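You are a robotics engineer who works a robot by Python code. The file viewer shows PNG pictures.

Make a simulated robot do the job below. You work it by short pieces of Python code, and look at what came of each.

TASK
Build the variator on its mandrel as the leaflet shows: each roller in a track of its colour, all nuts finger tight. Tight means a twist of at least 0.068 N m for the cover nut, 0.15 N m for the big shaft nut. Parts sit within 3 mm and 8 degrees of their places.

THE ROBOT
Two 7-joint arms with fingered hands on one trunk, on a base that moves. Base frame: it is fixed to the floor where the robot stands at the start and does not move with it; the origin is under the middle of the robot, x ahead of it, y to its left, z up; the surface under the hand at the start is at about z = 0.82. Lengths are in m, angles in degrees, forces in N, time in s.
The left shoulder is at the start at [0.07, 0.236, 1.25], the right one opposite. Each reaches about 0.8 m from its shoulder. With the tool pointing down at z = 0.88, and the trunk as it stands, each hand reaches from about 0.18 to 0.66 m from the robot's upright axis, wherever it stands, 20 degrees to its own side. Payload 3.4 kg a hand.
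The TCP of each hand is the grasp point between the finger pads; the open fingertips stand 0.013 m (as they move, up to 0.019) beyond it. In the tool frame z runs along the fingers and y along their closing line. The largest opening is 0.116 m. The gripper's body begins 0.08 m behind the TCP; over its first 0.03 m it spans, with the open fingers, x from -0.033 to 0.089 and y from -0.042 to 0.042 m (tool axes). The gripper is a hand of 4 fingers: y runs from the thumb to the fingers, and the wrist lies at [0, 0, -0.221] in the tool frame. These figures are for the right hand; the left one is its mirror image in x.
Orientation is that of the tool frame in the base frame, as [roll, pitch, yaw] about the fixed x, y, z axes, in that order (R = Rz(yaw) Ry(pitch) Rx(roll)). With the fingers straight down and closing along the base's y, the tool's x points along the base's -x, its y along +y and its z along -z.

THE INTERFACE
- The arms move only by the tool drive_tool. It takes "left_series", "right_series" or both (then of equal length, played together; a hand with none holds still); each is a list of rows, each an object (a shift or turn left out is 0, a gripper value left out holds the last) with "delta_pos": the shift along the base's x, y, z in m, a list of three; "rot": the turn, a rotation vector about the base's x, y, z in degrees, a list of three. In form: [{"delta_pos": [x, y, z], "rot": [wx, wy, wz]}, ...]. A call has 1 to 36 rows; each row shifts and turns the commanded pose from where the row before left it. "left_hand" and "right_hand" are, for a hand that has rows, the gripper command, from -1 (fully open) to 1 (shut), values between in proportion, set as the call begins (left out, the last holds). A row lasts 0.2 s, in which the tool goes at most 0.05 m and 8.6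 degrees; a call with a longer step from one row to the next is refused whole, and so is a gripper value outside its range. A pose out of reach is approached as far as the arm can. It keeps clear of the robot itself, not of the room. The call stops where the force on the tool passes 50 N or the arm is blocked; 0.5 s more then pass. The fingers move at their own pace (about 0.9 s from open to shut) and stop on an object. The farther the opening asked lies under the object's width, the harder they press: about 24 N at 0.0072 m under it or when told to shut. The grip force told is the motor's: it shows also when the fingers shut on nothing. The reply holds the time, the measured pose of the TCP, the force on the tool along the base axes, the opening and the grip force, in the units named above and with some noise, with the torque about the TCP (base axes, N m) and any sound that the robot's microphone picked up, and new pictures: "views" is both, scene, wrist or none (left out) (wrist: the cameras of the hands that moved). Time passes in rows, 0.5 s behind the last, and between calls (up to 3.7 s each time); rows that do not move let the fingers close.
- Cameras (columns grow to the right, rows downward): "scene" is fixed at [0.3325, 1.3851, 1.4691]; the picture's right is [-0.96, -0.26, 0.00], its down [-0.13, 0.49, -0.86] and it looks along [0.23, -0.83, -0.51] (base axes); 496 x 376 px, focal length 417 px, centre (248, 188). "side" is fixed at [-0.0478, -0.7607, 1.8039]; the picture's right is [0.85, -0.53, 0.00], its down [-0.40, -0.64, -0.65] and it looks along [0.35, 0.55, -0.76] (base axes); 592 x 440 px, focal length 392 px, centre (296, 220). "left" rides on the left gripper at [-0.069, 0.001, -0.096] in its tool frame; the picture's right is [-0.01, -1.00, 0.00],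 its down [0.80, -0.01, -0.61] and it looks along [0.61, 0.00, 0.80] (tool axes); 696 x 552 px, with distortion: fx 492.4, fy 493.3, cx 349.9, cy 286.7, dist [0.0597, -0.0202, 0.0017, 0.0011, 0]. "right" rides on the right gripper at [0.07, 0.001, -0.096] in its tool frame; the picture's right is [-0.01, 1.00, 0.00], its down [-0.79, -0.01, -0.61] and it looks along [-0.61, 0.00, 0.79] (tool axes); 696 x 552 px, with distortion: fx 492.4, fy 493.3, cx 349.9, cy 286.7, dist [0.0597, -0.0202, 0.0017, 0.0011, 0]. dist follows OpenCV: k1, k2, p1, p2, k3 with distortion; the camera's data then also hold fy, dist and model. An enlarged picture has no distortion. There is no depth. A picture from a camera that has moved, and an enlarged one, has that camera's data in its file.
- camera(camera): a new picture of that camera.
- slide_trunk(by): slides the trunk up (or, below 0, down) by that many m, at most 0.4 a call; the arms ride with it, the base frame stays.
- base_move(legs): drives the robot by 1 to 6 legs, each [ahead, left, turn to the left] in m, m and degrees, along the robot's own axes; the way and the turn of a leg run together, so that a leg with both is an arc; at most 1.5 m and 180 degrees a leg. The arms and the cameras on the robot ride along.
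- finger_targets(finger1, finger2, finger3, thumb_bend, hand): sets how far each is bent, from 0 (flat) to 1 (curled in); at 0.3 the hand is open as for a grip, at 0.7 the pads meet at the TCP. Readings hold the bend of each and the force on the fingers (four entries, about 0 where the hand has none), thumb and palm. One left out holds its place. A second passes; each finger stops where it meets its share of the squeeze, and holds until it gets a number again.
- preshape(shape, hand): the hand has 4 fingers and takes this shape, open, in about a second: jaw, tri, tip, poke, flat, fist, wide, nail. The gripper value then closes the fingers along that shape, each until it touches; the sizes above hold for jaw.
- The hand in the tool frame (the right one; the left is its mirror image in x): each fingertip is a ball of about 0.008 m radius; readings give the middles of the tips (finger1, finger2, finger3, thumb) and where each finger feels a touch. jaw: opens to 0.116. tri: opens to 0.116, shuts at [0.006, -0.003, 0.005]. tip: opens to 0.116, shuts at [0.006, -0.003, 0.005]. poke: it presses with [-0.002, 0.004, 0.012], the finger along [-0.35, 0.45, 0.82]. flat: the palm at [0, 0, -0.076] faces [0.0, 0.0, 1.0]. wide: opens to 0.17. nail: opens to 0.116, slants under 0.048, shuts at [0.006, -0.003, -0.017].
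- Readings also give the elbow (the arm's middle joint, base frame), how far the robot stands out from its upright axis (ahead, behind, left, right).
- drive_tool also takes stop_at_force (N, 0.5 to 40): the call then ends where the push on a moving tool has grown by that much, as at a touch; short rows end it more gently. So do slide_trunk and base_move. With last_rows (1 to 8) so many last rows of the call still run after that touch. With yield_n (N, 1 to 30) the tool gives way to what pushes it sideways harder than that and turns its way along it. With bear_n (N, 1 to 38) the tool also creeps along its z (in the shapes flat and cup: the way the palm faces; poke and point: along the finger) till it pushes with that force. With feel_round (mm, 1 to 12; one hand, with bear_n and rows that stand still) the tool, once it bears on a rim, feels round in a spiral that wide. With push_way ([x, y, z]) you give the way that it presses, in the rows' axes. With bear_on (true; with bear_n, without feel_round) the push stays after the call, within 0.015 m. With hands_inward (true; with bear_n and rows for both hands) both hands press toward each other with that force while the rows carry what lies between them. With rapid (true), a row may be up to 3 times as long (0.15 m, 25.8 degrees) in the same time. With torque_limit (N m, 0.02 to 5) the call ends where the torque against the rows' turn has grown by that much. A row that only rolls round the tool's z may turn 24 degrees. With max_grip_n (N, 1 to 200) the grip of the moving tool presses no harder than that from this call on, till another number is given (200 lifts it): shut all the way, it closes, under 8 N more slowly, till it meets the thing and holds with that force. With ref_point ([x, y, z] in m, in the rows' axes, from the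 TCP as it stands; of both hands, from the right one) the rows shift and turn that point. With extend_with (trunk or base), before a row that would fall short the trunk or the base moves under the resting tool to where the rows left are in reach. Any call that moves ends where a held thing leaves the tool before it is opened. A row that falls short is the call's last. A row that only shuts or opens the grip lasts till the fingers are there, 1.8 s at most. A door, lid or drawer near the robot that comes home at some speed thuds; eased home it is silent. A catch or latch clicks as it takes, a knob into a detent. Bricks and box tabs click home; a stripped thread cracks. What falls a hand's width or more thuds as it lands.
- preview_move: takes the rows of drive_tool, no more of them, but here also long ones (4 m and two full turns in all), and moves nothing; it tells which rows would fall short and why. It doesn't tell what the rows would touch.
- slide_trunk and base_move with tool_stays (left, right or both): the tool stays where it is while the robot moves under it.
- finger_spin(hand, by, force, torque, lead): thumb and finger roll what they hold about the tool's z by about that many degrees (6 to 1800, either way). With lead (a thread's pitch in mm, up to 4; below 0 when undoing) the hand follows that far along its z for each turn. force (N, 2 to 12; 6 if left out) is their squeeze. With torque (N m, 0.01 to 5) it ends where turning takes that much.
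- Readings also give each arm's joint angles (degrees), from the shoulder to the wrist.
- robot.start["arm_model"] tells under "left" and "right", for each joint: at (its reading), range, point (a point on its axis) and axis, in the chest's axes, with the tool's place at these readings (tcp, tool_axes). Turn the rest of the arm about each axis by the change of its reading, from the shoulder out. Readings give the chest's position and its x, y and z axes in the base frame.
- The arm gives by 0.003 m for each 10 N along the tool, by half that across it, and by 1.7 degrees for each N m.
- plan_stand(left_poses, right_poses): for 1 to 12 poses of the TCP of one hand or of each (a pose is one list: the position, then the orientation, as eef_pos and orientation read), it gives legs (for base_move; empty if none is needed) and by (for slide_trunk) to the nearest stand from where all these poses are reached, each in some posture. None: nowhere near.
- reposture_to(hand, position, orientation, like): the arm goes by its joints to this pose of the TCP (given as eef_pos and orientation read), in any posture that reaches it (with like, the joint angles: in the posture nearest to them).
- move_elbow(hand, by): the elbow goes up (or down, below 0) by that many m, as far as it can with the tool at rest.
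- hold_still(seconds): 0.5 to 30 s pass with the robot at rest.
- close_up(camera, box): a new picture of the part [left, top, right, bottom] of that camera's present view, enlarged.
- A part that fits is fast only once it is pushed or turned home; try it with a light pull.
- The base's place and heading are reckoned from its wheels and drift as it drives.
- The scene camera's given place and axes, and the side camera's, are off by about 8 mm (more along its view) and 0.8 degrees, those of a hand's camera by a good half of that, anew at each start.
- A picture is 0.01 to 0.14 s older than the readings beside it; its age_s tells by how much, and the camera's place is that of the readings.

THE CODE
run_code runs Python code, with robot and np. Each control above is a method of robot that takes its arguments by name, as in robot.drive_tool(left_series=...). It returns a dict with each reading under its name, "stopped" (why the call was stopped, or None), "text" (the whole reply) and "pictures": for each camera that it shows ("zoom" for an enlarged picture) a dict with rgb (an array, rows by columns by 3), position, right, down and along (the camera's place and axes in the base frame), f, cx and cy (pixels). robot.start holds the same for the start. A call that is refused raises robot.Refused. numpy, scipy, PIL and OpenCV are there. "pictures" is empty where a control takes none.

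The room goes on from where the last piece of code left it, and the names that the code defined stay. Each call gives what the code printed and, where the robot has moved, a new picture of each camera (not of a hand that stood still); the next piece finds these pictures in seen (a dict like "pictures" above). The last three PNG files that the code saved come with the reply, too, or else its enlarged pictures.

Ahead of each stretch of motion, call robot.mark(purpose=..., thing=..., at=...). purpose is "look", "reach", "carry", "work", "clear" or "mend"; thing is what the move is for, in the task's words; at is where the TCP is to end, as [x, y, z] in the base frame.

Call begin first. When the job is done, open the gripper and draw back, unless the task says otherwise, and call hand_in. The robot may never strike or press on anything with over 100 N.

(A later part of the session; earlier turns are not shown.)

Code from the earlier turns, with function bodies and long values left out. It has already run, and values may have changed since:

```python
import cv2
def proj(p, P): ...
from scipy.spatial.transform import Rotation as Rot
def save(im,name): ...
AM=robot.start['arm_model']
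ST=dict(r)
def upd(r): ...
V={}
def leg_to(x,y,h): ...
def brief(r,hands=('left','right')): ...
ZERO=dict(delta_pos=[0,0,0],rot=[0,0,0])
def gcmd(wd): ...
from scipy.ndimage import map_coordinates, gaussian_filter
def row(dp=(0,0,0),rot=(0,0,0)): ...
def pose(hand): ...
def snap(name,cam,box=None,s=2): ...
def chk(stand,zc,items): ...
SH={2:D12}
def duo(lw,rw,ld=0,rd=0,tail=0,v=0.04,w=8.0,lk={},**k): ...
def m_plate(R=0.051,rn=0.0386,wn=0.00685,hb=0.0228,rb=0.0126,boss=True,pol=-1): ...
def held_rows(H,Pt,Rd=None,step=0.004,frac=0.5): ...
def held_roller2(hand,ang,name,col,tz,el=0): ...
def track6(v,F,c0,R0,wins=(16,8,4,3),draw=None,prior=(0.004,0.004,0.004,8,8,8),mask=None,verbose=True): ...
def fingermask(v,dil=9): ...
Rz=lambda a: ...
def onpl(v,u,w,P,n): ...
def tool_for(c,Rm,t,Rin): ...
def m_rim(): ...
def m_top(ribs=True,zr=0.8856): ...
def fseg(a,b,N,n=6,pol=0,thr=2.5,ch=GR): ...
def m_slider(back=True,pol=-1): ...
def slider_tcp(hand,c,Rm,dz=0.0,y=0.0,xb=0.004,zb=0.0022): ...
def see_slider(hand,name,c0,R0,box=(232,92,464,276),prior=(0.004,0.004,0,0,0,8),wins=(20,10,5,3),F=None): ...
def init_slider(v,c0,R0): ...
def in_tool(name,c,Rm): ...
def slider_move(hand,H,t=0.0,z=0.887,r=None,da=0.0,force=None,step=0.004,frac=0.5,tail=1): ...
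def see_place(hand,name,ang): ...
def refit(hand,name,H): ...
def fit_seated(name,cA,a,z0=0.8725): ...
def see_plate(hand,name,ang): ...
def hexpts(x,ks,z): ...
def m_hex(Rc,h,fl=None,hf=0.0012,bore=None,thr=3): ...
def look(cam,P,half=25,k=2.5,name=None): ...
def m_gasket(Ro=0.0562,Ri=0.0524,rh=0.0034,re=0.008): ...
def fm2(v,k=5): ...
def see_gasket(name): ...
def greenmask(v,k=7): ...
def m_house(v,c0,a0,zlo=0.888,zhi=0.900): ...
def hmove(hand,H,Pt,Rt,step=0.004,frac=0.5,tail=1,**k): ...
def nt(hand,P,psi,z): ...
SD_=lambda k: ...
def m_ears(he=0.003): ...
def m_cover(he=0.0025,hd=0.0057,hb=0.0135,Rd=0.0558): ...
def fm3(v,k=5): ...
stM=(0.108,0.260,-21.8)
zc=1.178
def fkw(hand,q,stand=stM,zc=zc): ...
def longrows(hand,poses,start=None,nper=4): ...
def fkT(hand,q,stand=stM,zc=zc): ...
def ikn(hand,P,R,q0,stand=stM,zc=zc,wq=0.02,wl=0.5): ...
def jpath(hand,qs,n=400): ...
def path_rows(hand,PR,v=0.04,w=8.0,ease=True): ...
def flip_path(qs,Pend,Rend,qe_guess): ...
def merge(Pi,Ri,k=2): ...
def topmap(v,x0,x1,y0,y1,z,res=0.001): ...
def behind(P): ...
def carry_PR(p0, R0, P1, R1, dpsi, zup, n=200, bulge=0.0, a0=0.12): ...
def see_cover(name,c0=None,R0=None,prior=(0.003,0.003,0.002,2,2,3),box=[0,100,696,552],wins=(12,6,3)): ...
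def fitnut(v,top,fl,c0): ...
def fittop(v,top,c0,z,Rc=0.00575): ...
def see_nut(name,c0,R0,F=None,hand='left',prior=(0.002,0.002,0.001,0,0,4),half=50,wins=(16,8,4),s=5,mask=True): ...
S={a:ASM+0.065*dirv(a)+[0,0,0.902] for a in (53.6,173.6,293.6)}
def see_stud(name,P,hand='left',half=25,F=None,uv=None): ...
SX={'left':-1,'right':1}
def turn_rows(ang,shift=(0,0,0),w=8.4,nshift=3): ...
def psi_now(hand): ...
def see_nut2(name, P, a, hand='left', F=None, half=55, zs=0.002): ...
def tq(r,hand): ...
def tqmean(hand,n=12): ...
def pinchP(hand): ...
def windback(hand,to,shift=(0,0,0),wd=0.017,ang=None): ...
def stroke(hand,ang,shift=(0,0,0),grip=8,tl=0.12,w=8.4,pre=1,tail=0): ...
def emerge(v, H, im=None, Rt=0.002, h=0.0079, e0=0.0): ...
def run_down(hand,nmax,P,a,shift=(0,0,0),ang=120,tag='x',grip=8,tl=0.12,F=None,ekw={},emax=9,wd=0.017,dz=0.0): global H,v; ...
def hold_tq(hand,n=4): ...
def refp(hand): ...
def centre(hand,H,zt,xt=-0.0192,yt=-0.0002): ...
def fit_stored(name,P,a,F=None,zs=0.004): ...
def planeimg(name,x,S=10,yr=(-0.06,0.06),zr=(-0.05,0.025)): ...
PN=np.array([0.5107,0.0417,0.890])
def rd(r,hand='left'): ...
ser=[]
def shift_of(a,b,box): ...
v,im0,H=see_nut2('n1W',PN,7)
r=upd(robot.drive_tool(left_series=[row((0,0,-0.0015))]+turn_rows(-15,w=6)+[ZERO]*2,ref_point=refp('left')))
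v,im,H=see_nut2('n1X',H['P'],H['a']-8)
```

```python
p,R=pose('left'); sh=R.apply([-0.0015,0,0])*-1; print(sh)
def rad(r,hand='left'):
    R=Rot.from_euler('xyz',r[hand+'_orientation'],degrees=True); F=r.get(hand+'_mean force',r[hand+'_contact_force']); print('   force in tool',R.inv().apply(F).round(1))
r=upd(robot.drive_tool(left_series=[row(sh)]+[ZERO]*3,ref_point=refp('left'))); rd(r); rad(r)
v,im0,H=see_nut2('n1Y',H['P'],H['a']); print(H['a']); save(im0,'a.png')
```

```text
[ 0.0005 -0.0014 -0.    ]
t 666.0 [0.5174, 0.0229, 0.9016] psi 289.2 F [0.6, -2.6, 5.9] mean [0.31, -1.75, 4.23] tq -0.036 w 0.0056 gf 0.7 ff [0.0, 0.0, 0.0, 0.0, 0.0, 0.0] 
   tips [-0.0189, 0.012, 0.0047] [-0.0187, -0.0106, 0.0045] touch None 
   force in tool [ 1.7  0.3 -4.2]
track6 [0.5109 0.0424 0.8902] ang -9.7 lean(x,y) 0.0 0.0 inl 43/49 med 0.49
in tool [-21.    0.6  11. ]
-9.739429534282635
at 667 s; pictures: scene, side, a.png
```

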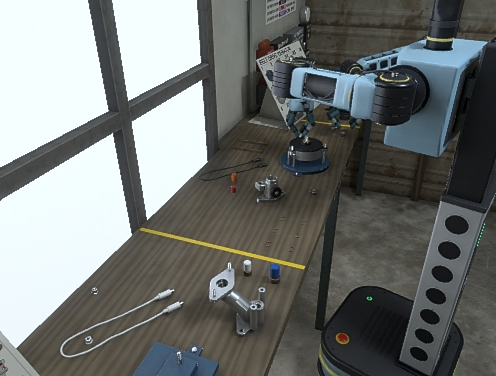

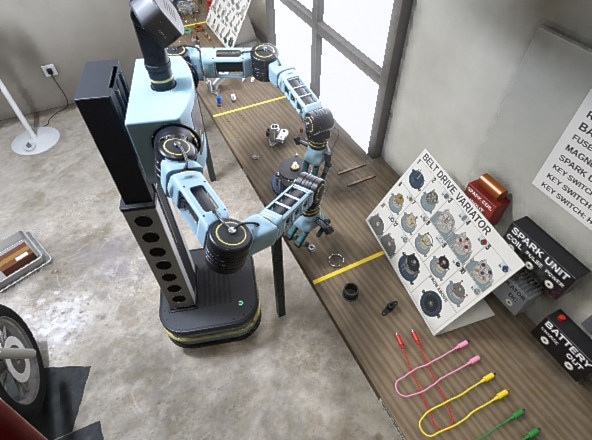

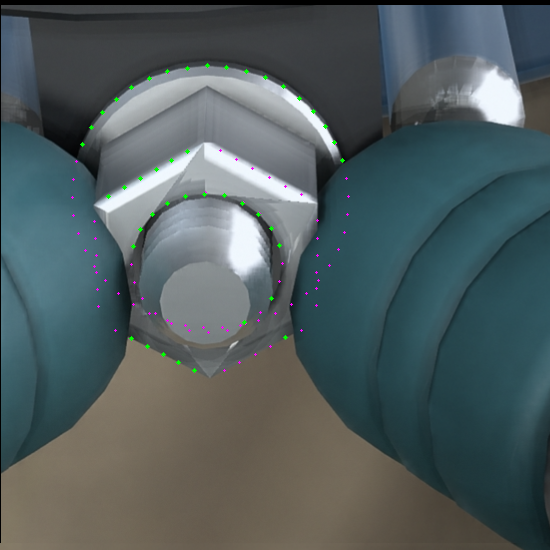

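```python
b=robot.camera(camera='scene')['pictures']['scene']; u=proj(b,PN[None]+[0,0,0.006])[0]; print(u)
acc=[]
for i in range(4):
    z=robot.close_up(camera='scene',box=[int(u[0])-12,int(u[1])-12,int(u[0])+12,int(u[1])+12])['pictures']['zoom']; acc.append(z['rgb'].astype(np.float32))
A=np.mean(acc,0); print(A.shape,z['f'],z['position'])
A=np.clip(255*(A/255)**0.7,0,255).astype(np.uint8)
save(cv2.resize(A,(1100,1100),interpolation=cv2.INTER_CUBIC),'a.png')
print(np.linalg.norm(np.array(z['position'])-PN), z['f']*1100/A.shape[0]/np.linalg.norm(np.array(z['position'])-PN)/1000,'px/mm')
```

```text
[299.9158 133.6865]
(376, 496, 3) 6532.4 [0.3325 1.3851 1.4691]
1.4737149011935788 12.967735255559301 px/mm
at 672 s; pictures: a.png
```

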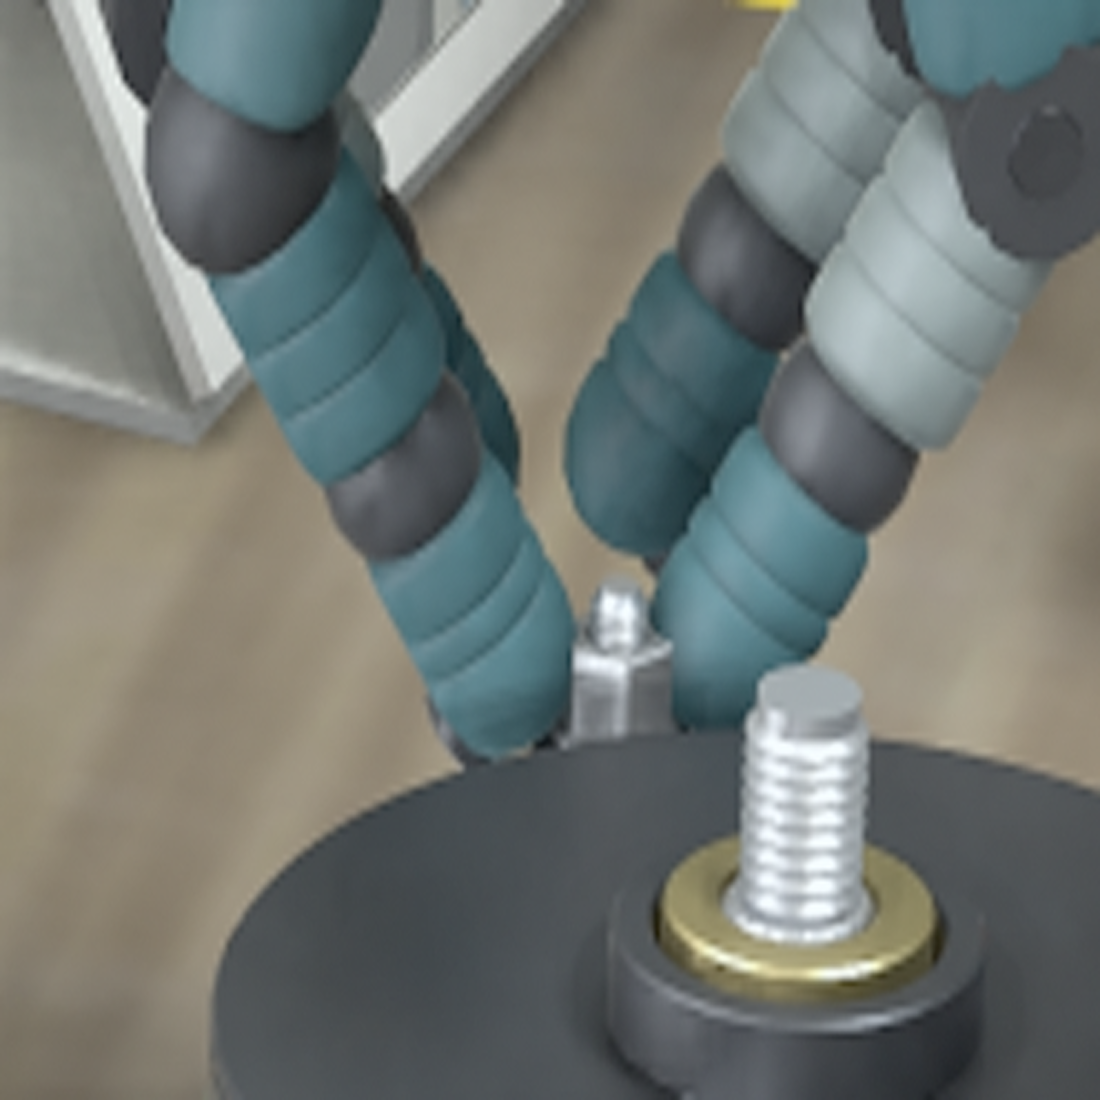

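```python
def ang_fast(name,H):
    b=robot.camera(camera='left')['pictures']['left']; u=proj(b,np.array(H['P'],float)[None]+[0,0,0.005])[0]; half=44
    snap(name,'left',[int(u[0])-half,int(u[1])-half,int(u[0])+half,int(u[1])+half],s=6); return name
p,R=pose('left'); sh=R.apply([-0.0012,0,0])
r=upd(robot.drive_tool(left_series=turn_rows(-14,shift=sh,w=8),ref_point=refp('left'))); rd(r); rad(r)
nm=[]
for i in range(5):
    nm.append((ST['t'],ang_fast('cr%d'%i,H)))
    if i<4: q=upd(robot.hold_still(seconds=0.5)); rd(q); rad(q)
ims=[]
for t,k in nm: print(t); ims.append(cv2.resize(fit_stored(k,H['P'],-17,zs=0.001),(400,400)))
save(np.hstack(ims),'a.png')
```

```text
t 676.9 [0.513, 0.0225, 0.9004] psi 275.0 F [0.0, -4.1, 7.3] mean None tq 0.033 w 0.0054 gf 0.0 ff [0.0, 0.0, 0.1, 0.0, 0.2, 0.1] 
   tips [-0.0191, 0.0118, 0.0044] [-0.0187, -0.0118, 0.0057] touch None 
   force in tool [ 4.   0.3 -7.3]
t 678.2 [0.5131, 0.022, 0.9009] psi 275.1 F [0.9, -4.1, 6.2] mean [0.54, -4.27, 6.04] tq 0.040 w 0.0058 gf 0.9 ff [0.1, 0.1, 0.1, 0.0, 0.1, 0.0] 
   tips [-0.0186, 0.0105, 0.0049] [-0.0187, -0.0118, 0.0057] touch None 
   force in tool [ 4.3 -0.2 -6.1]
t 678.8 [0.513, 0.0225, 0.9] psi 275.1 F [0.1, -2.8, 4.4] mean [0.35, -2.46, 4.05] tq 0.037 w 0.0053 gf 0.4 ff [0.0, 0.0, 0.0, 0.0, 0.0, 0.0] 
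   tips [-0.0187, 0.0118, 0.0054] [-0.0187, -0.0118, 0.0057] touch None 
   force in tool [ 2.5 -0.1 -4.1]
t 680.1 [0.513, 0.0225, 0.9002] psi 275.1 F [0.2, -2.2, 3.3] mean [0.11, -2.54, 3.9] tq 0.020 w 0.0053 gf 0.2 ff [0.0, 0.0, 0.0, 0.0, 0.1, 0.1] 
   tips [-0.0187, 0.0118, 0.0054] [-0.0187, -0.0118, 0.0057] touch None 
   force in tool [ 2.5  0.1 -3.9]
t 681.4 [0.513, 0.0225, 0.9003] psi 275.1 F [-0.1, -1.4, 2.6] mean [0.05, -2.36, 4.4] tq 0.036 w 0.0053 gf 0.4 ff [0.0, 0.0, 0.0, 0.0, 0.0, 0.0] 
   tips [-0.0187, 0.0118, 0.0054] [-0.0187, -0.0118, 0.0057] touch None 
   force in tool [ 2.3  0.2 -4.4]
676.9
track6 [0.5118 0.0427 0.8902] ang -10.5 lean(x,y) 0.0 0.0 inl 51/56 med 0.62
cr0 c [0.5118 0.0427 0.8902] in tool [-20.7   0.2  10.4] a 49.5
678.2
track6 [0.5118 0.0428 0.8901] ang -11.8 lean(x,y) 0.0 0.0 inl 52/56 med 0.48
cr1 c [0.5118 0.0428 0.8901] in tool [-21.1   0.2  10.9] a 48.2
678.8
track6 [0.5119 0.0427 0.8896] ang -13.4 lean(x,y) 0.0 0.0 inl 47/51 med 0.54
cr2 c [0.5119 0.0427 0.8896] in tool [-20.6   0.1  10.7] a 46.6
680.1
track6 [0.5119 0.0426 0.8897] ang -13.7 lean(x,y) 0.0 0.0 inl 44/50 med 0.63
cr3 c [0.5119 0.0426 0.8897] in tool [-20.6   0.1  10.8] a 46.3
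681.4
track6 [0.5118 0.0426 0.8897] ang -14.3 lean(x,y) 0.0 0.0 inl 45/47 med 0.58
cr4 c [0.5118 0.0426 0.8897] in tool [-20.6   0.1  10.8] a 45.7
at 682 s; pictures: scene, left, side, a.png
```

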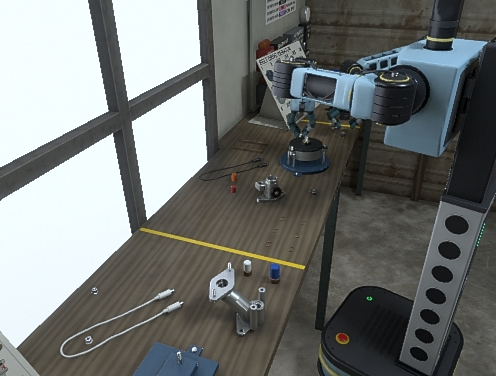

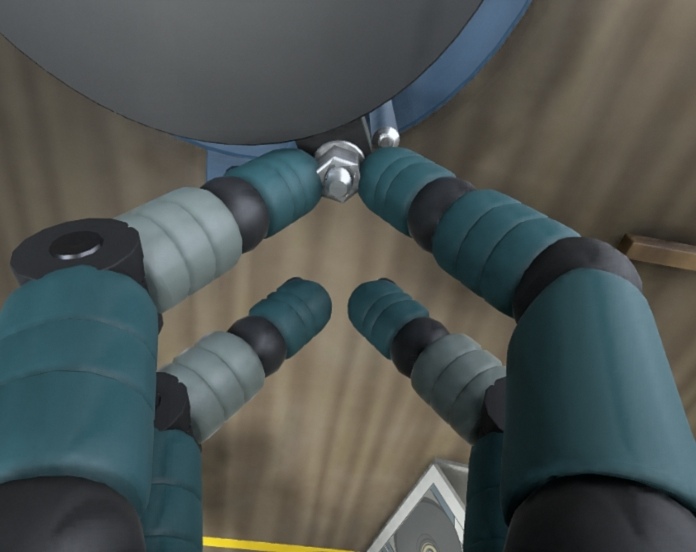

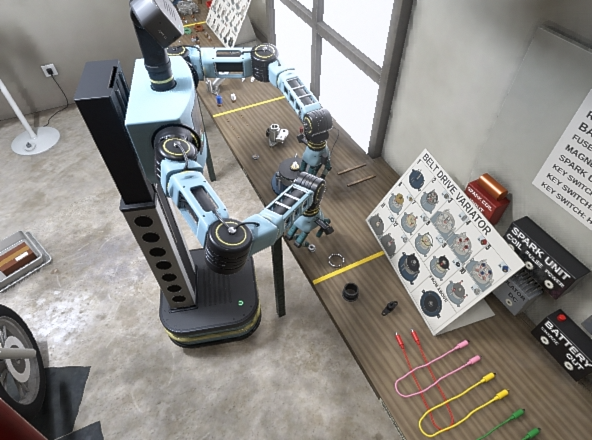

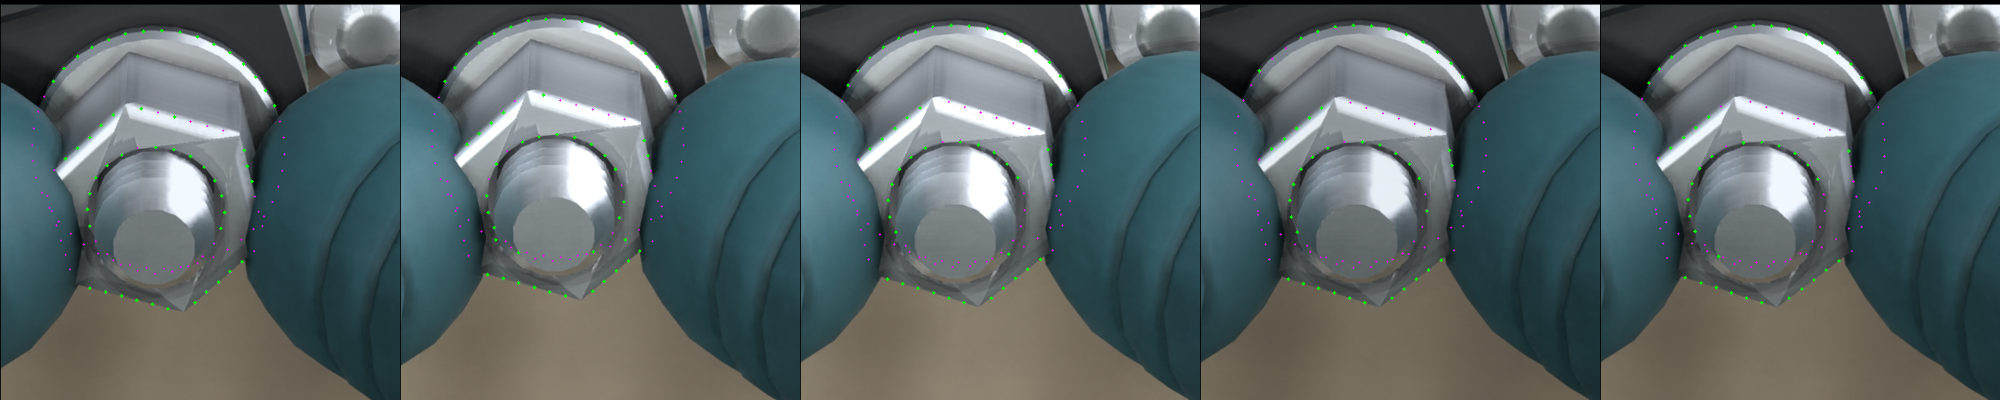

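```python
def wrench(hand='left',n=10,zp=0.008,verbose=True):
    o=[];fm=[]
    for i in range(n):
        q=upd(robot.hold_still(seconds=0.5)); R=Rot.from_euler('xyz',q[hand+'_orientation'],degrees=True); a=R.apply([0.0191*SX[hand],0,zp])
        F=np.array(q[hand+'_contact_force']); M=np.array(q[hand+'_moment'])-np.cross(a,F); o.append(np.r_[R.inv().apply(F),R.inv().apply(M)]); fm.append(R.inv().apply(q[hand+'_mean force']))
    o=np.array(o)
    if verbose: print('tool F',np.mean(fm,0).round(2),'inst',o[:,:3].mean(0).round(2),'+-',o[:,:3].std(0).round(2),'M about pinch',o[:,3:].mean(0).round(3),'+-',(o[:,3:].std(0)/np.sqrt(n)).round(3),'ff',q[hand+'_finger forces'],'gf',q[hand+'_gripper_force'])
    return o
o=wrench('left',10)
v,im,H=see_nut2('n1Z',H['P'],-15); print(H['a'],emerge(v,H,im)); save(im,'a.png')
```

```text
tool F [ 2.33  0.11 -4.13] inst [ 2.5  -0.16 -4.19] +- [0.86 0.46 1.02] M about pinch [-0.002  0.016 -0.025] +- [0.007 0.012 0.011] ff [0.1, 0.0, 0.0, 0.0, 0.1, 0.0] gf 0.2
track6 [0.5119 0.0426 0.8898] ang -14.9 lean(x,y) 0.0 0.0 inl 46/51 med 0.54
in tool [-20.6   0.1  10.7]
-14.909642421501779 0.004099999999999989
at 692 s; pictures: scene, side, a.png
```

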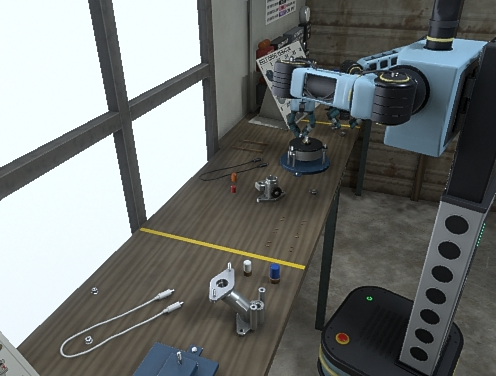

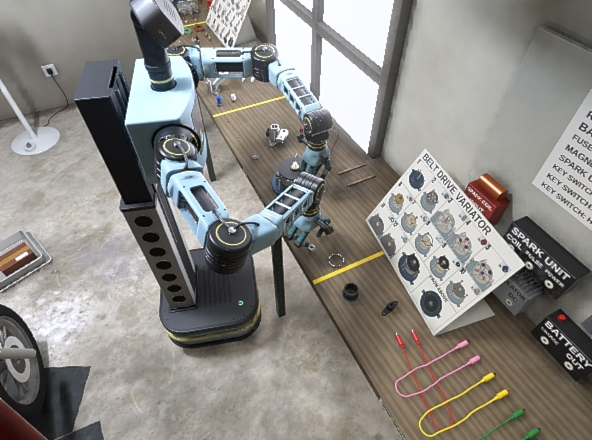

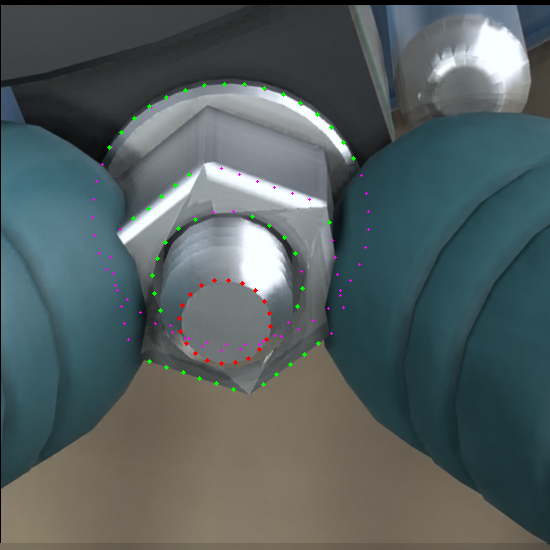

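```python
p,R=pose('left'); sh=R.apply([-0.0008,0,0])
rows=turn_rows(12,shift=sh,w=8)+[row((0,0,-0.002))]*2+[ZERO]*2
r=upd(robot.drive_tool(left_series=rows,ref_point=refp('left'))); rd(r); rad(r); print(r['left_fingertips'])
v,im,H=see_nut2('n2a',H['P'],-15); save(im,'a.png')
```

```text
t 697.7 [0.5161, 0.0229, 0.8981] psi 286.9 F [2.4, -4.0, 16.0] mean [1.17, -2.54, 8.53] tq 0.041 w 0.0059 gf 0.9 ff [0.2, 0.0, 0.1, 0.0, 0.0, 0.1] 
   tips [-0.0187, 0.0118, 0.0054] [-0.0187, -0.0118, 0.0057] touch None 
   force in tool [ 2.7 -0.4 -8.5]
[[-0.0187, 0.0118, 0.0054], [0.0196, 0.01, 0.0043], [0.019, -0.0101, 0.004], [-0.0187, -0.0118, 0.0057]]
track6 [0.5119 0.0405 0.8888] ang -13.6 lean(x,y) 0.0 0.0 inl 28/35 med 0.64
in tool [-17.7  -0.1   9.2]
at 699 s; pictures: scene, left, side, a.png
```

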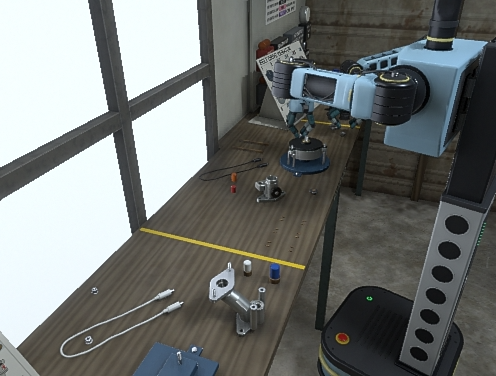

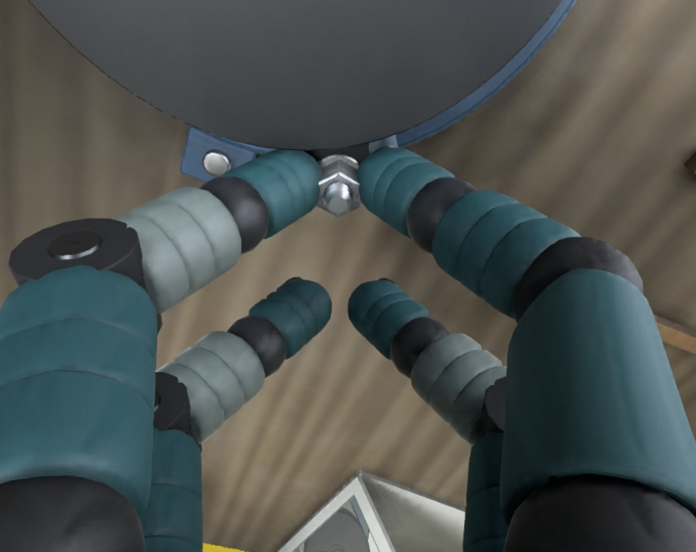

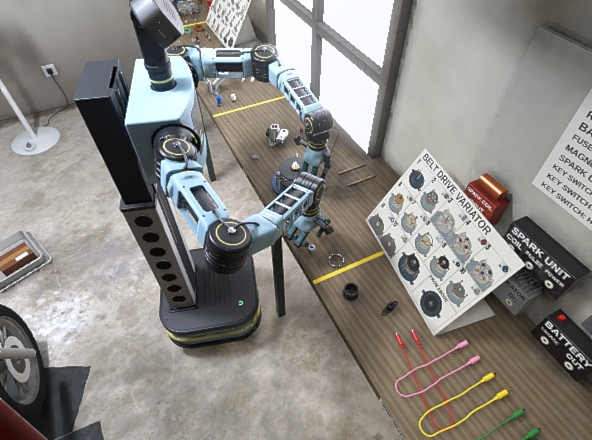

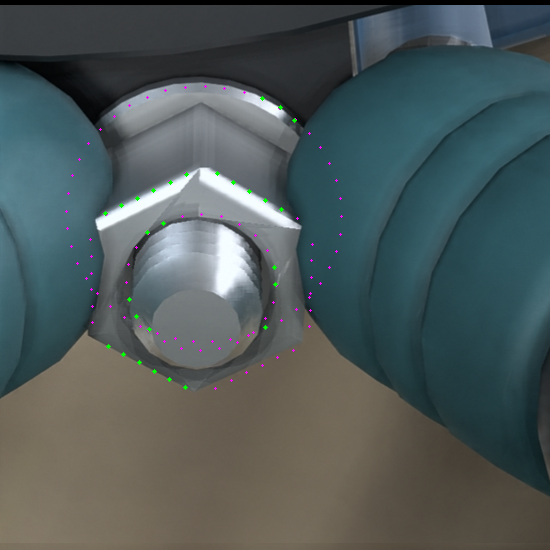

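```python
p,R=pose('left'); sh=R.apply([0.0012,0,0])
r=upd(robot.drive_tool(left_series=[row(sh)]+[ZERO]*5,left_hand=gcmd(0.003))); rd(r); rad(r); print(r['left_fingertips'])
v,im,H=see_nut2('n2b',H['P'],-14); save(im,'a.png')
o=wrench('left',4)
print(ST['left_fingertips'],ST['left_eef_pos'])
```

```text
t 704.5 [0.5146, 0.0257, 0.9018] psi 287.0 F [-5.1, 8.0, 22.6] mean [-0.51, -0.39, 15.47] tq 0.023 w 0.0061 gf 9.1 ff [3.3, 0.0, 0.0, 0.1, 2.1, 0.1] 
   tips [-0.0186, 0.0038, 0.0014] [-0.0184, -0.0062, 0.0018] touch [[-0.0137, 0.0029, 0.009], None, None, [-0.0152, -0.0065, 0.0099]] 
   force in tool [  0.    0.5 -15.5]
[[-0.0186, 0.0038, 0.0014], [0.0186, 0.0034, 0.0023], [0.0192, -0.0061, 0.0035], [-0.0184, -0.0062, 0.0018]]
track6 [0.5082 0.0421 0.8888] ang -17.0 lean(x,y) 0.0 0.0 inl 2/3 med 0.12
in tool [-17.4   2.6  14. ]
tool F [  1.55   0.39 -22.83] inst [  1.62   0.59 -23.48] +- [0.76 4.31 3.58] M about pinch [0.074 0.002 0.03 ] +- [0.041 0.007 0.009] ff [0.1, 0.1, 0.0, 0.0, 0.8, 0.1] gf 6.5
[[-0.019, 0.0104, 0.0045], [0.0185, 0.0081, 0.004], [0.019, -0.0086, 0.0042], [-0.0183, -0.0074, 0.0009]] [0.5167, 0.0225, 0.9021]
at 708 s; pictures: scene, left, side, a.png
```

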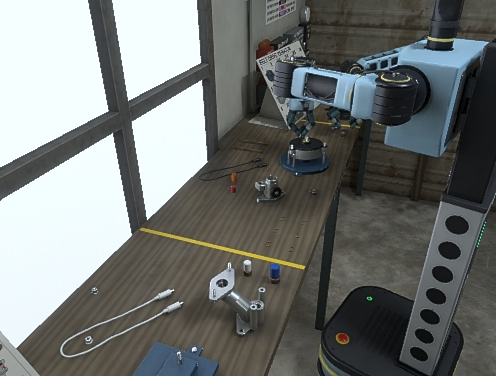

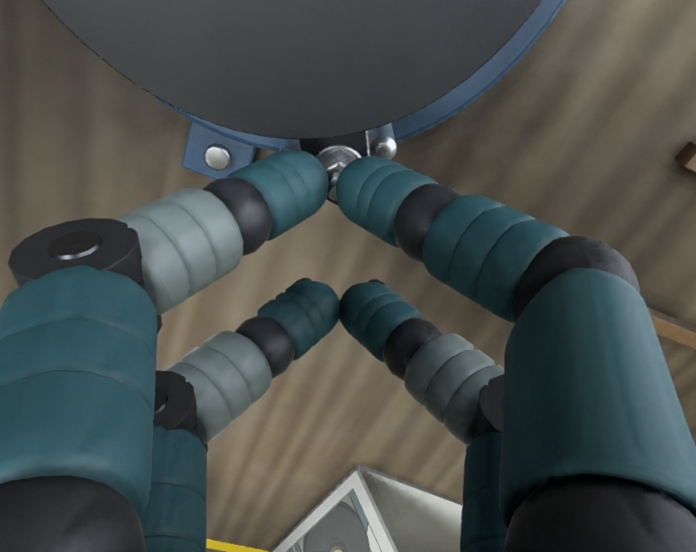

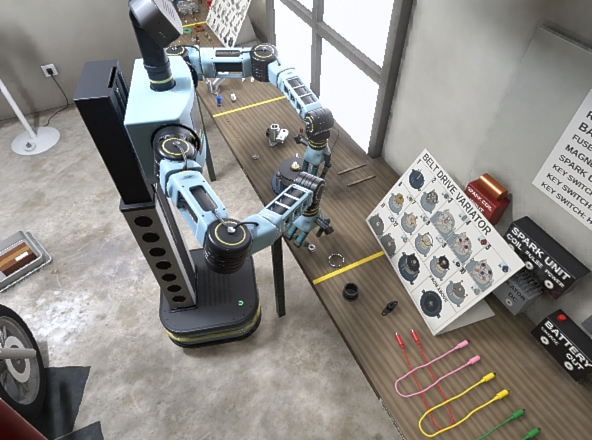

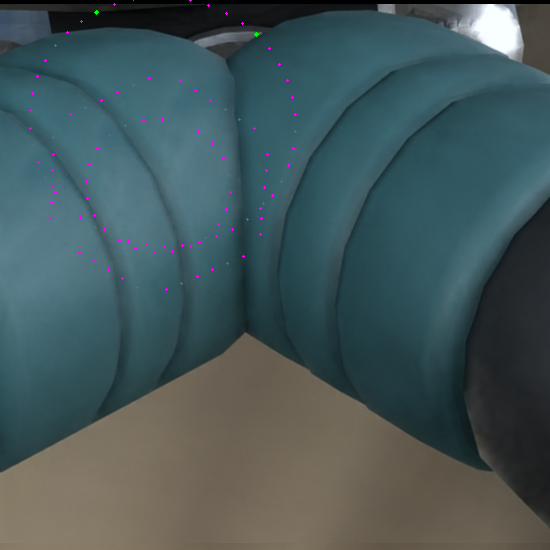

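```python
robot.mark(purpose='mend',thing='cover nut 1',at=[0.5165,0.0225,0.907])
r=upd(robot.drive_tool(left_series=[row((0,0,0.006)),row((0,0,0.006)),ZERO,ZERO],left_hand=gcmd(0.018))); rd(r); rad(r); print(r['left_fingertips'])
v,im,H=see_nut2('n2c',PN,-14); print(H['a'],emerge(v,H,im)); save(im,'a.png')
```

```text
t 708.6 [0.5176, 0.0226, 0.9071] psi 286.7 F [0.2, 0.2, 0.5] mean [-0.49, -0.06, -0.34] tq 0.015 w 0.0166 gf 0.1 ff [0.0, 0.0, 0.0, 0.1, 0.0, 0.0] 
   tips [-0.0187, 0.0171, 0.005] [-0.0189, -0.0166, 0.0052] touch None 
   force in tool [-0.1  0.5  0.3]
[[-0.0187, 0.0171, 0.005], [0.0189, 0.0165, 0.0055], [0.0186, -0.0168, 0.0051], [-0.0189, -0.0166, 0.0052]]
track6 [0.5126 0.0424 0.8906] ang -15.8 lean(x,y) 0.0 0.0 inl 66/72 med 0.27
in tool [-20.7   0.2  16.8]
-15.791041035702083 0.0038999999999999903
at 709 s; pictures: scene, left, side, a.png
```

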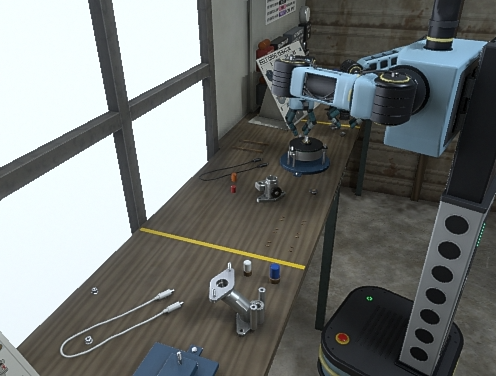

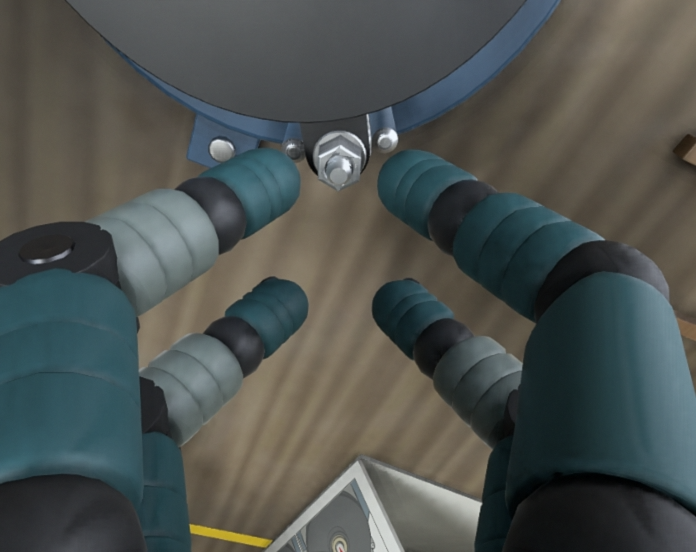

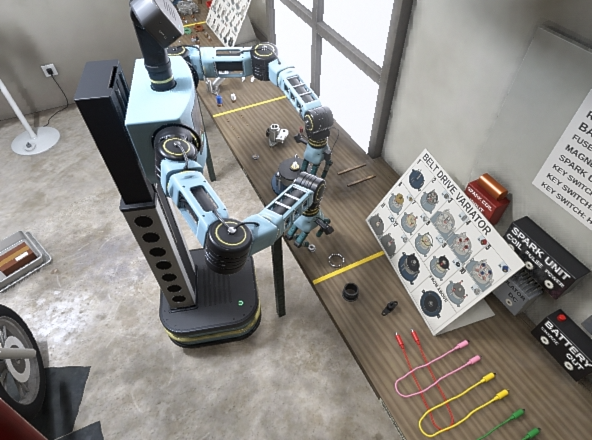

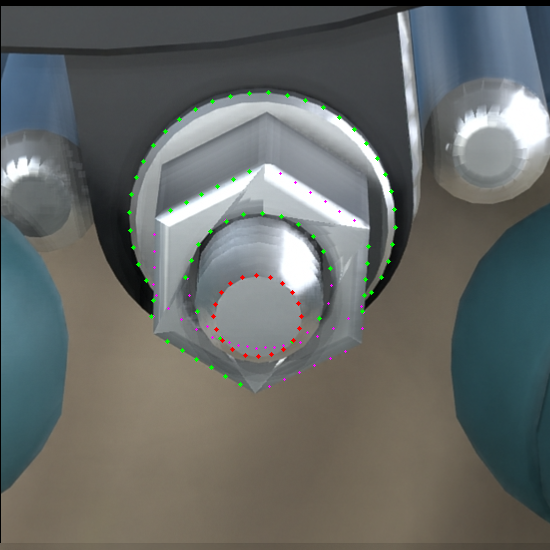

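```python
for k in ['n1c','n1g','n1m','n1o','n1u','n1x','n1y','n1C','n1E','n1F','n1I','n1J','n1L','n1M','n1P','e1','n1S','l95','l90','l68','cv26']:
    s=V[k]['st']; T=np.array(s['left_fingertips'])*1000
    print(k,s['left_shape'],'near %.1f (z %.1f %.1f) far %.1f (z %.1f %.1f)'%((T[0,1]-T[3,1])/2,T[0,2],T[3,2],(T[1,1]-T[2,1])/2,T[1,2],T[2,2]),'w',s['left_width'],'gf',s['left_gripper_force'],s['left_finger forces'],s['left_bend'],'Fz',s['left_contact_force'][2])
print(fit_stored('n1l',np.array([0.5107,0.0417,0.894]),20).shape)
ims=[cv2.resize(V[k]['rgb'],None,fx=500/V[k]['rgb'].shape[0],fy=500/V[k]['rgb'].shape[0]) for k in ['n1l','n1m','n1o']]
save(np.hstack([i[:500] for i in ims]),'a.png')
```

```text
n1c nail near 10.6 (z -17.7 -18.1) far 7.1 (z -19.2 -19.1) w 0.0028 gf 5.3 [7.6, 0.0, 0.0, 0.1, 8.4, 0.0] [0.73, 0.76, 0.76, 0.5] Fz 3.9
n1g nail near 8.6 (z -17.9 -18.7) far 6.4 (z -18.6 -18.5) w 0.0003 gf 4.7 [5.0, 0.0, 0.1, 0.0, 5.7, 0.0] [0.75, 0.76, 0.76, 0.53] Fz 2.5
n1m nail near 11.0 (z -17.0 -18.1) far 5.8 (z -18.3 -17.5) w 0.0009 gf 5.2 [5.1, 0.0, 0.1, 0.1, 3.7, 0.1] [0.72, 0.76, 0.76, 0.54] Fz 1.0
n1o nail near 7.7 (z -19.1 -17.8) far 4.7 (z -18.6 -19.4) w 0.0002 gf 7.9 [7.9, 0.0, 0.1, 0.0, 10.5, 0.1] [0.76, 0.77, 0.78, 0.52] Fz 6.5
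n1u nail near 8.2 (z -18.1 -19.1) far 7.1 (z -17.6 -16.8) w 0.0001 gf 11.7 [0.0, 0.0, 0.0, 0.0, 1.0, 0.0] [0.75, 0.75, 0.75, 0.53] Fz 6.9
n1x nail near 8.7 (z -18.1 -17.4) far 7.8 (z -17.9 -16.9) w 0.0 gf 5.3 [0.2, 0.0, 0.0, 0.0, 0.7, 0.0] [0.74, 0.75, 0.75, 0.53] Fz 5.0
n1y nail near 8.1 (z -18.0 -16.9) far 7.8 (z -17.9 -16.9) w 0.0 gf 8.1 [0.1, 0.0, 0.1, 0.0, 0.1, 0.1] [0.74, 0.75, 0.75, 0.53] Fz 4.4
n1C tip near 7.6 (z 4.5 4.5) far 7.2 (z 0.6 7.9) w 0.0 gf 4.7 [0.0, 0.0, 0.1, 0.0, 0.8, 0.1] [0.71, 0.75, 0.64, 0.69] Fz 12.4
n1E tip near 9.4 (z 5.9 6.3) far 7.4 (z 4.6 5.7) w 0.0 gf 7.2 [0.2, 0.0, 0.0, 0.0, 0.3, 0.1] [0.68, 0.69, 0.7, 0.7] Fz 6.8
n1F tip near 7.6 (z 4.9 3.9) far 8.1 (z 6.1 5.7) w 0.0 gf 5.2 [1.4, 0.0, 0.1, 0.0, 2.0, 0.0] [0.7, 0.69, 0.7, 0.7] Fz 13.9
n1I nail near 8.0 (z -17.2 -17.0) far 8.2 (z -16.3 -16.4) w 0.0003 gf 8.4 [0.1, 0.1, 0.0, 0.0, 0.1, 0.1] [0.75, 0.75, 0.75, 0.53] Fz 2.2
n1J nail near 7.7 (z -18.7 -18.0) far 7.6 (z -16.3 -16.1) w 0.0003 gf 16.3 [0.0, 0.0, 0.0, 0.1, 0.2, 0.0] [0.75, 0.75, 0.75, 0.53] Fz 5.6
n1L nail near 8.2 (z -19.2 -19.0) far 8.0 (z -16.3 -16.0) w 0.001 gf 5.2 [1.2, 0.0, 0.1, 0.0, 1.1, 0.0] [0.74, 0.75, 0.75, 0.52] Fz 18.1
n1M nail near 1.4 (z -27.2 -24.2) far 5.0 (z -18.2 -17.3) w 0.0001 gf 17.0 [0.1, 0.0, 0.1, 0.0, 0.2, 0.0] [0.82, 0.78, 0.76, 0.57] Fz -4.3
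n1P nail near 7.2 (z -19.4 -18.4) far 7.2 (z -16.9 -15.4) w 0.0 gf 5.1 [0.0, 0.1, 0.0, 0.0, 0.1, 0.1] [0.76, 0.76, 0.75, 0.53] Fz 11.1
e1 nail near 8.1 (z -19.6 -17.5) far 7.0 (z -16.5 -17.4) w 0.0 gf 5.2 [0.0, 0.0, 0.0, 0.0, 0.3, 0.0] [0.75, 0.76, 0.75, 0.54] Fz 10.6
n1S nail near 7.1 (z -20.0 -18.2) far 7.6 (z -16.9 -17.0) w 0.0001 gf 4.9 [0.1, 0.1, 0.1, 0.0, 2.6, 0.0] [0.76, 0.75, 0.75, 0.53] Fz 10.4
l95 nail near 22.9 (z -18.2 -18.3) far 5.9 (z -19.7 -19.1) w 0.02 gf 11.6 [9.6, 0.0, 0.0, 0.0, 9.6, 0.0] [0.65, 0.77, 0.77, 0.48] Fz 1.2
l90 tip near 22.8 (z 3.8 4.6) far 11.1 (z 1.0 1.4) w 0.0287 gf 8.2 [8.2, 0.0, 0.0, 0.0, 8.9, 0.0] [0.6, 0.7, 0.7, 0.59] Fz 4.0
l68 tip near 15.8 (z 4.2 3.6) far 7.9 (z 1.7 2.5) w 0.0155 gf 5.2 [4.8, 0.1, 0.0, 0.0, 5.4, 0.0] [0.65, 0.71, 0.71, 0.64] Fz 3.1
cv26 tip near 7.8 (z 0.4 0.4) far 22.2 (z 4.3 3.9) w 0.0225 gf 10.0 [0.1, 9.5, 9.5, 0.1, 0.1, 0.1] [0.73, 0.6, 0.61, 0.64] Fz -0.6
track6 [0.5113 0.0408 0.8943] ang -7.4 lean(x,y) 0.0 0.0 inl 72/83 med 0.36
n1l c [0.5113 0.0408 0.8943] in tool [-19.5   0.3  -9.5] a 52.6
(550, 550, 3)
at 709 s; pictures: a.png
```

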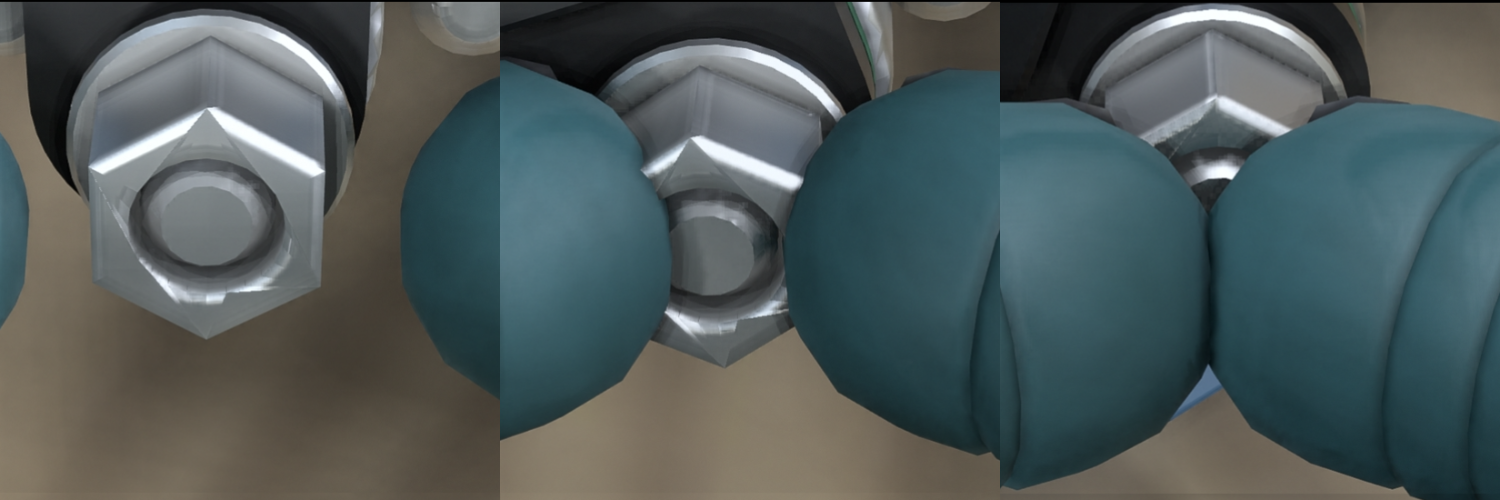

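```python
print(stM,zc,AM['left']['range'])
N2=np.array([0.839,0.8264]); N3=np.array([0.7758,0.9448])
def items():
    it=[]
    for ps in (22.7,82.7,-37.3): it.append(('n2 %d'%ps,'left',nt('left',N2,ps,0.8156),ps))
    for ps in (27.5,87.5,-32.5,147.5): it.append(('n3 %d'%ps,'left',nt('left',N3,ps,0.8156),ps))
    for ps in (100,53.6,-20): it.append(('s54 %d'%ps,'left',nt('left',S[53.6],ps,0.885),ps))
    for ps in (220,173.6,100): it.append(('s174 %d'%ps,'left',nt('left',S[173.6],ps,0.885),ps))
    for ps in (220,173.6,100): it.append(('Rs174 %d'%ps,'right',nt('right',S[173.6],ps,0.885),ps))
    for ps in (340,293.6,220): it.append(('Rs294 %d'%ps,'right',nt('right',S[293.6],ps,0.885),ps))
    it.append(('bignut','right',[0.370,-0.156,0.812],101.4))
    return it
chk((0.17,0.42,-35),1.172,items())
```

```text
(0.108, 0.26, -21.8) 1.178 [[-66.0, 170.0], [-23.0, 147.0], [-147.0, 147.0], [2.0, 144.0], [-164.0, 164.0], [-115.0, 115.0], [-172.0, 172.0]]
(0.17, 0.42, -35) 1.172
  n2 22     l e0.0 [ 48.  72. -58.  25. -87.  75.  97.] margin 23 j4
  n2 82     l e0.0 [ 69.  44. 104.  34.  99.  78. 126.] margin 32 j4
  n2 -37    l e0.0 [ 50.  77. -70.  37. -79.  72.  44.] margin 35 j4
  n3 27     l e7.9 [  48.   77. -103.   11.  -37.   71.   79.] margin 9 j4
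  n3 87     l e4.6 [ 52.  68. 127.  11.  92.  76. 128.] margin 9 j4
  n3 -32    l e0.0 [ 34.  79. -64.  19. -64.  72.  26.] margin 17 j4
  n3 147    l e0.0 [   7.   90.  -60.   34.  -43.   64. -155.] margin 17 j7
  s54 100   l e0.0 [  91.   16. -102.   94.  -90.   78.  -57.] margin 37 j6
  s54 53    l e0.0 [  90.   16. -102.   92.  -90.   78. -106.] margin 37 j6
  s54 -20   l e0.0 [ 114.   -1. -132.   84.  -55.   55.  169.] margin 3 j7
  s174 220  l e0.0 [ 87.  -8. -99.  79. -91.  81.  72.] margin 15 j2
  s174 173  l e0.0 [  88.   -6. -100.   84.  -90.   80.   29.] margin 17 j2
  s174 100  l e0.0 [  89.   -2. -101.   88.  -90.   79.  -45.] margin 21 j2
  Rs174 220 r e0.0 [  89.   46. -101.  121.  -97.   80.  -89.] margin 23 j4
  Rs174 173 r e0.0 [  89.   45. -102.  123.  -97.   80.  -39.] margin 21 j4
  Rs174 100 r e0.0 [  90.   39. -103.  121.  -96.   79.   37.] margin 23 j4
  Rs294 340 r e0.0 [ 83.  29. -93.  84. -95.  84. 131.] margin 31 j6
  Rs294 293 r e0.0 [  56.   24.  -54.   86. -123.  105.  169.] margin 3 j7
  Rs294 220 r e0.0 [  80.   36.  -89.   93.  -98.   86. -107.] margin 29 j6
  bignut    r e0.0 [  86.   59. -110.   86.  -90.   67.  -19.] margin 37 j3
at 709 s; pictures: none, as the robot has not moved
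```

```python
PN_before=H['P'].copy()
robot.mark(purpose='reach',thing='cover nut 2',at=[0.841,0.845,0.816])
leg=leg_to(0.17,0.42,-35); print(leg)
r=upd(robot.preshape(shape='nail',hand='left')); brief(r,('left',))
r=upd(robot.base_move(legs=[leg],tool_stays='both')); brief(r); print(r['robot x, y, heading'],r['chest position'])
STAND=4; SH[4]=SH[3].copy()
v,im,H=see_nut2('n2d',PN,-16); print(H['P'],PN_before); save(im,'a.png')
```

```text
[-0.0217, 0.1707, -13.2]
left [0.5179, 0.0227, 0.9072] [-179.8, 0.2, -73.1] psi -73.1 F [-0.1, -1.4, 0.4] M [-0.03, -0.01, 0.02] w 0.1162 gf 0.1 q [90.9, 1.0, -99.0, 73.5, -86.7, 81.9, 111.1]
left [0.5185, 0.0253, 0.9081] [179.9, 0.3, -72.6] psi -72.6 F [0.9, -0.6, 1.3] M [0.0, -0.01, 0.01] w 0.1161 gf 0.1 q [87.8, -21.2, -98.1, 34.8, -85.1, 84.2, 108.2]
right [0.3726, -0.1539, 0.8556] [-179.8, -0.2, -78.6] psi 101.4 F [0.2, 0.6, -0.6] M [-0.02, 0.01, -0.03] w 0.0341 gf 0.1 q [76.1, 63.9, -88.2, 91.6, -96.8, 79.2, -18.2]
[0.171, 0.4176, -35.2] [0.1742, 0.4163, 1.1721]
track6 [0.513  0.0443 0.8878] ang 0.4 lean(x,y) 0.0 0.0 inl 42/60 med 0.87
in tool [-19.6   0.7  19.9]
[0.513  0.0443 0.8878] [0.5126 0.0424 0.8906]
at 714 s; pictures: scene, right, left, side, a.png
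```

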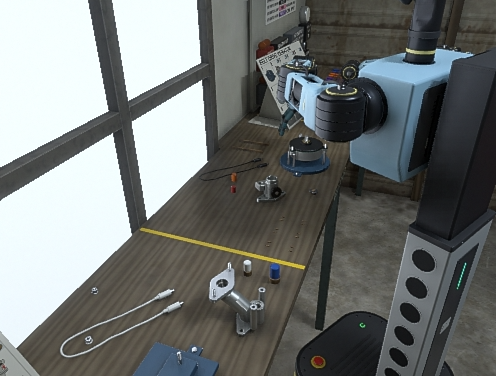

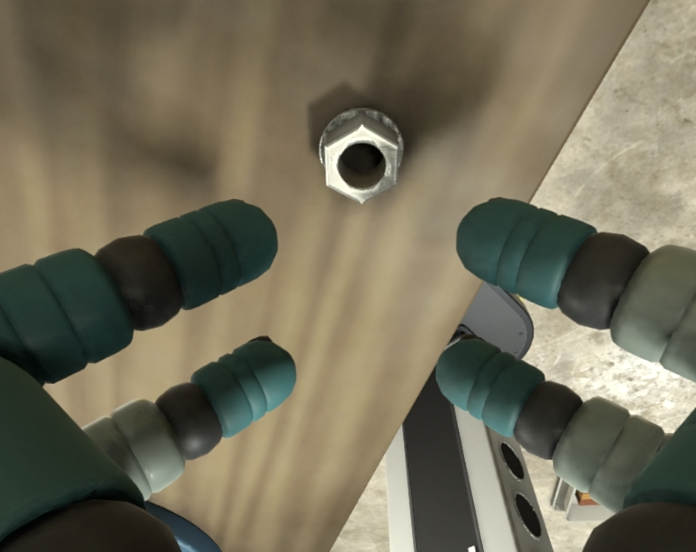

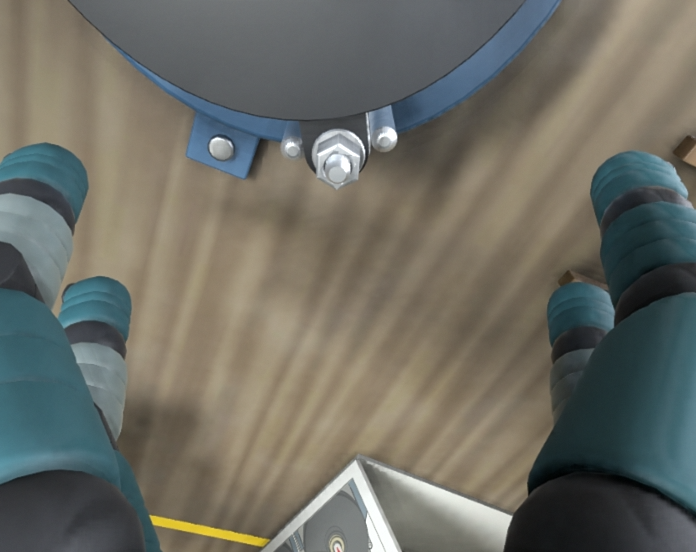

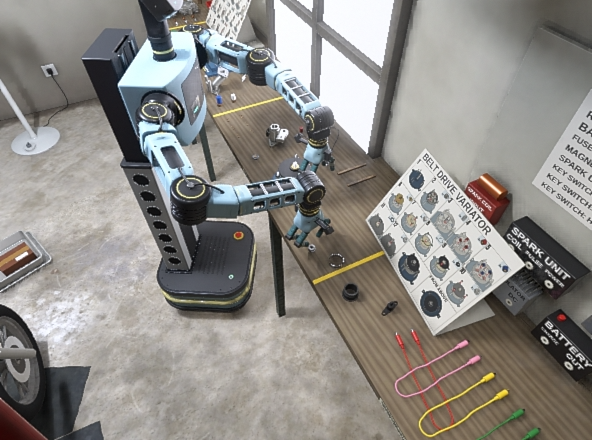

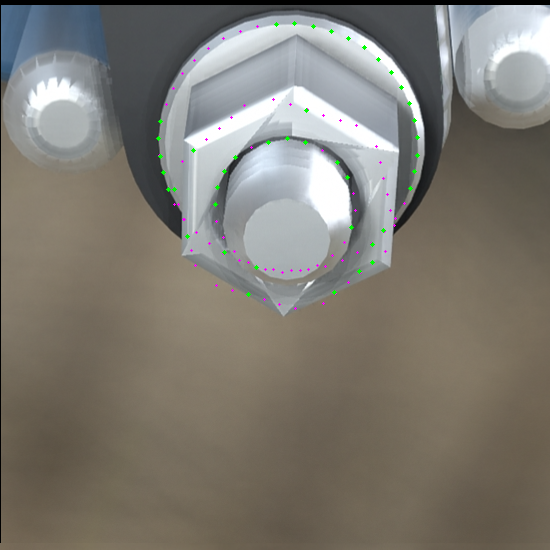

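```python
v,im,H=see_nut2('n2d',np.array([0.5135,0.0455,0.8905]),-16,zs=0.001); print(H['P'],H['a']); save(im,'a.png')
dS=np.r_[(H['P']-PN_before)[:2],0]; print(dS)
```

```text
track6 [0.5128 0.0458 0.891 ] ang -15.3 lean(x,y) 0.0 0.0 inl 74/78 med 0.29
in tool [-21.1   0.4  16.7]
[0.5128 0.0458 0.891 ] -15.337212431340118
[0.0002 0.0033 0.    ]
at 714 s; pictures: a.png
```

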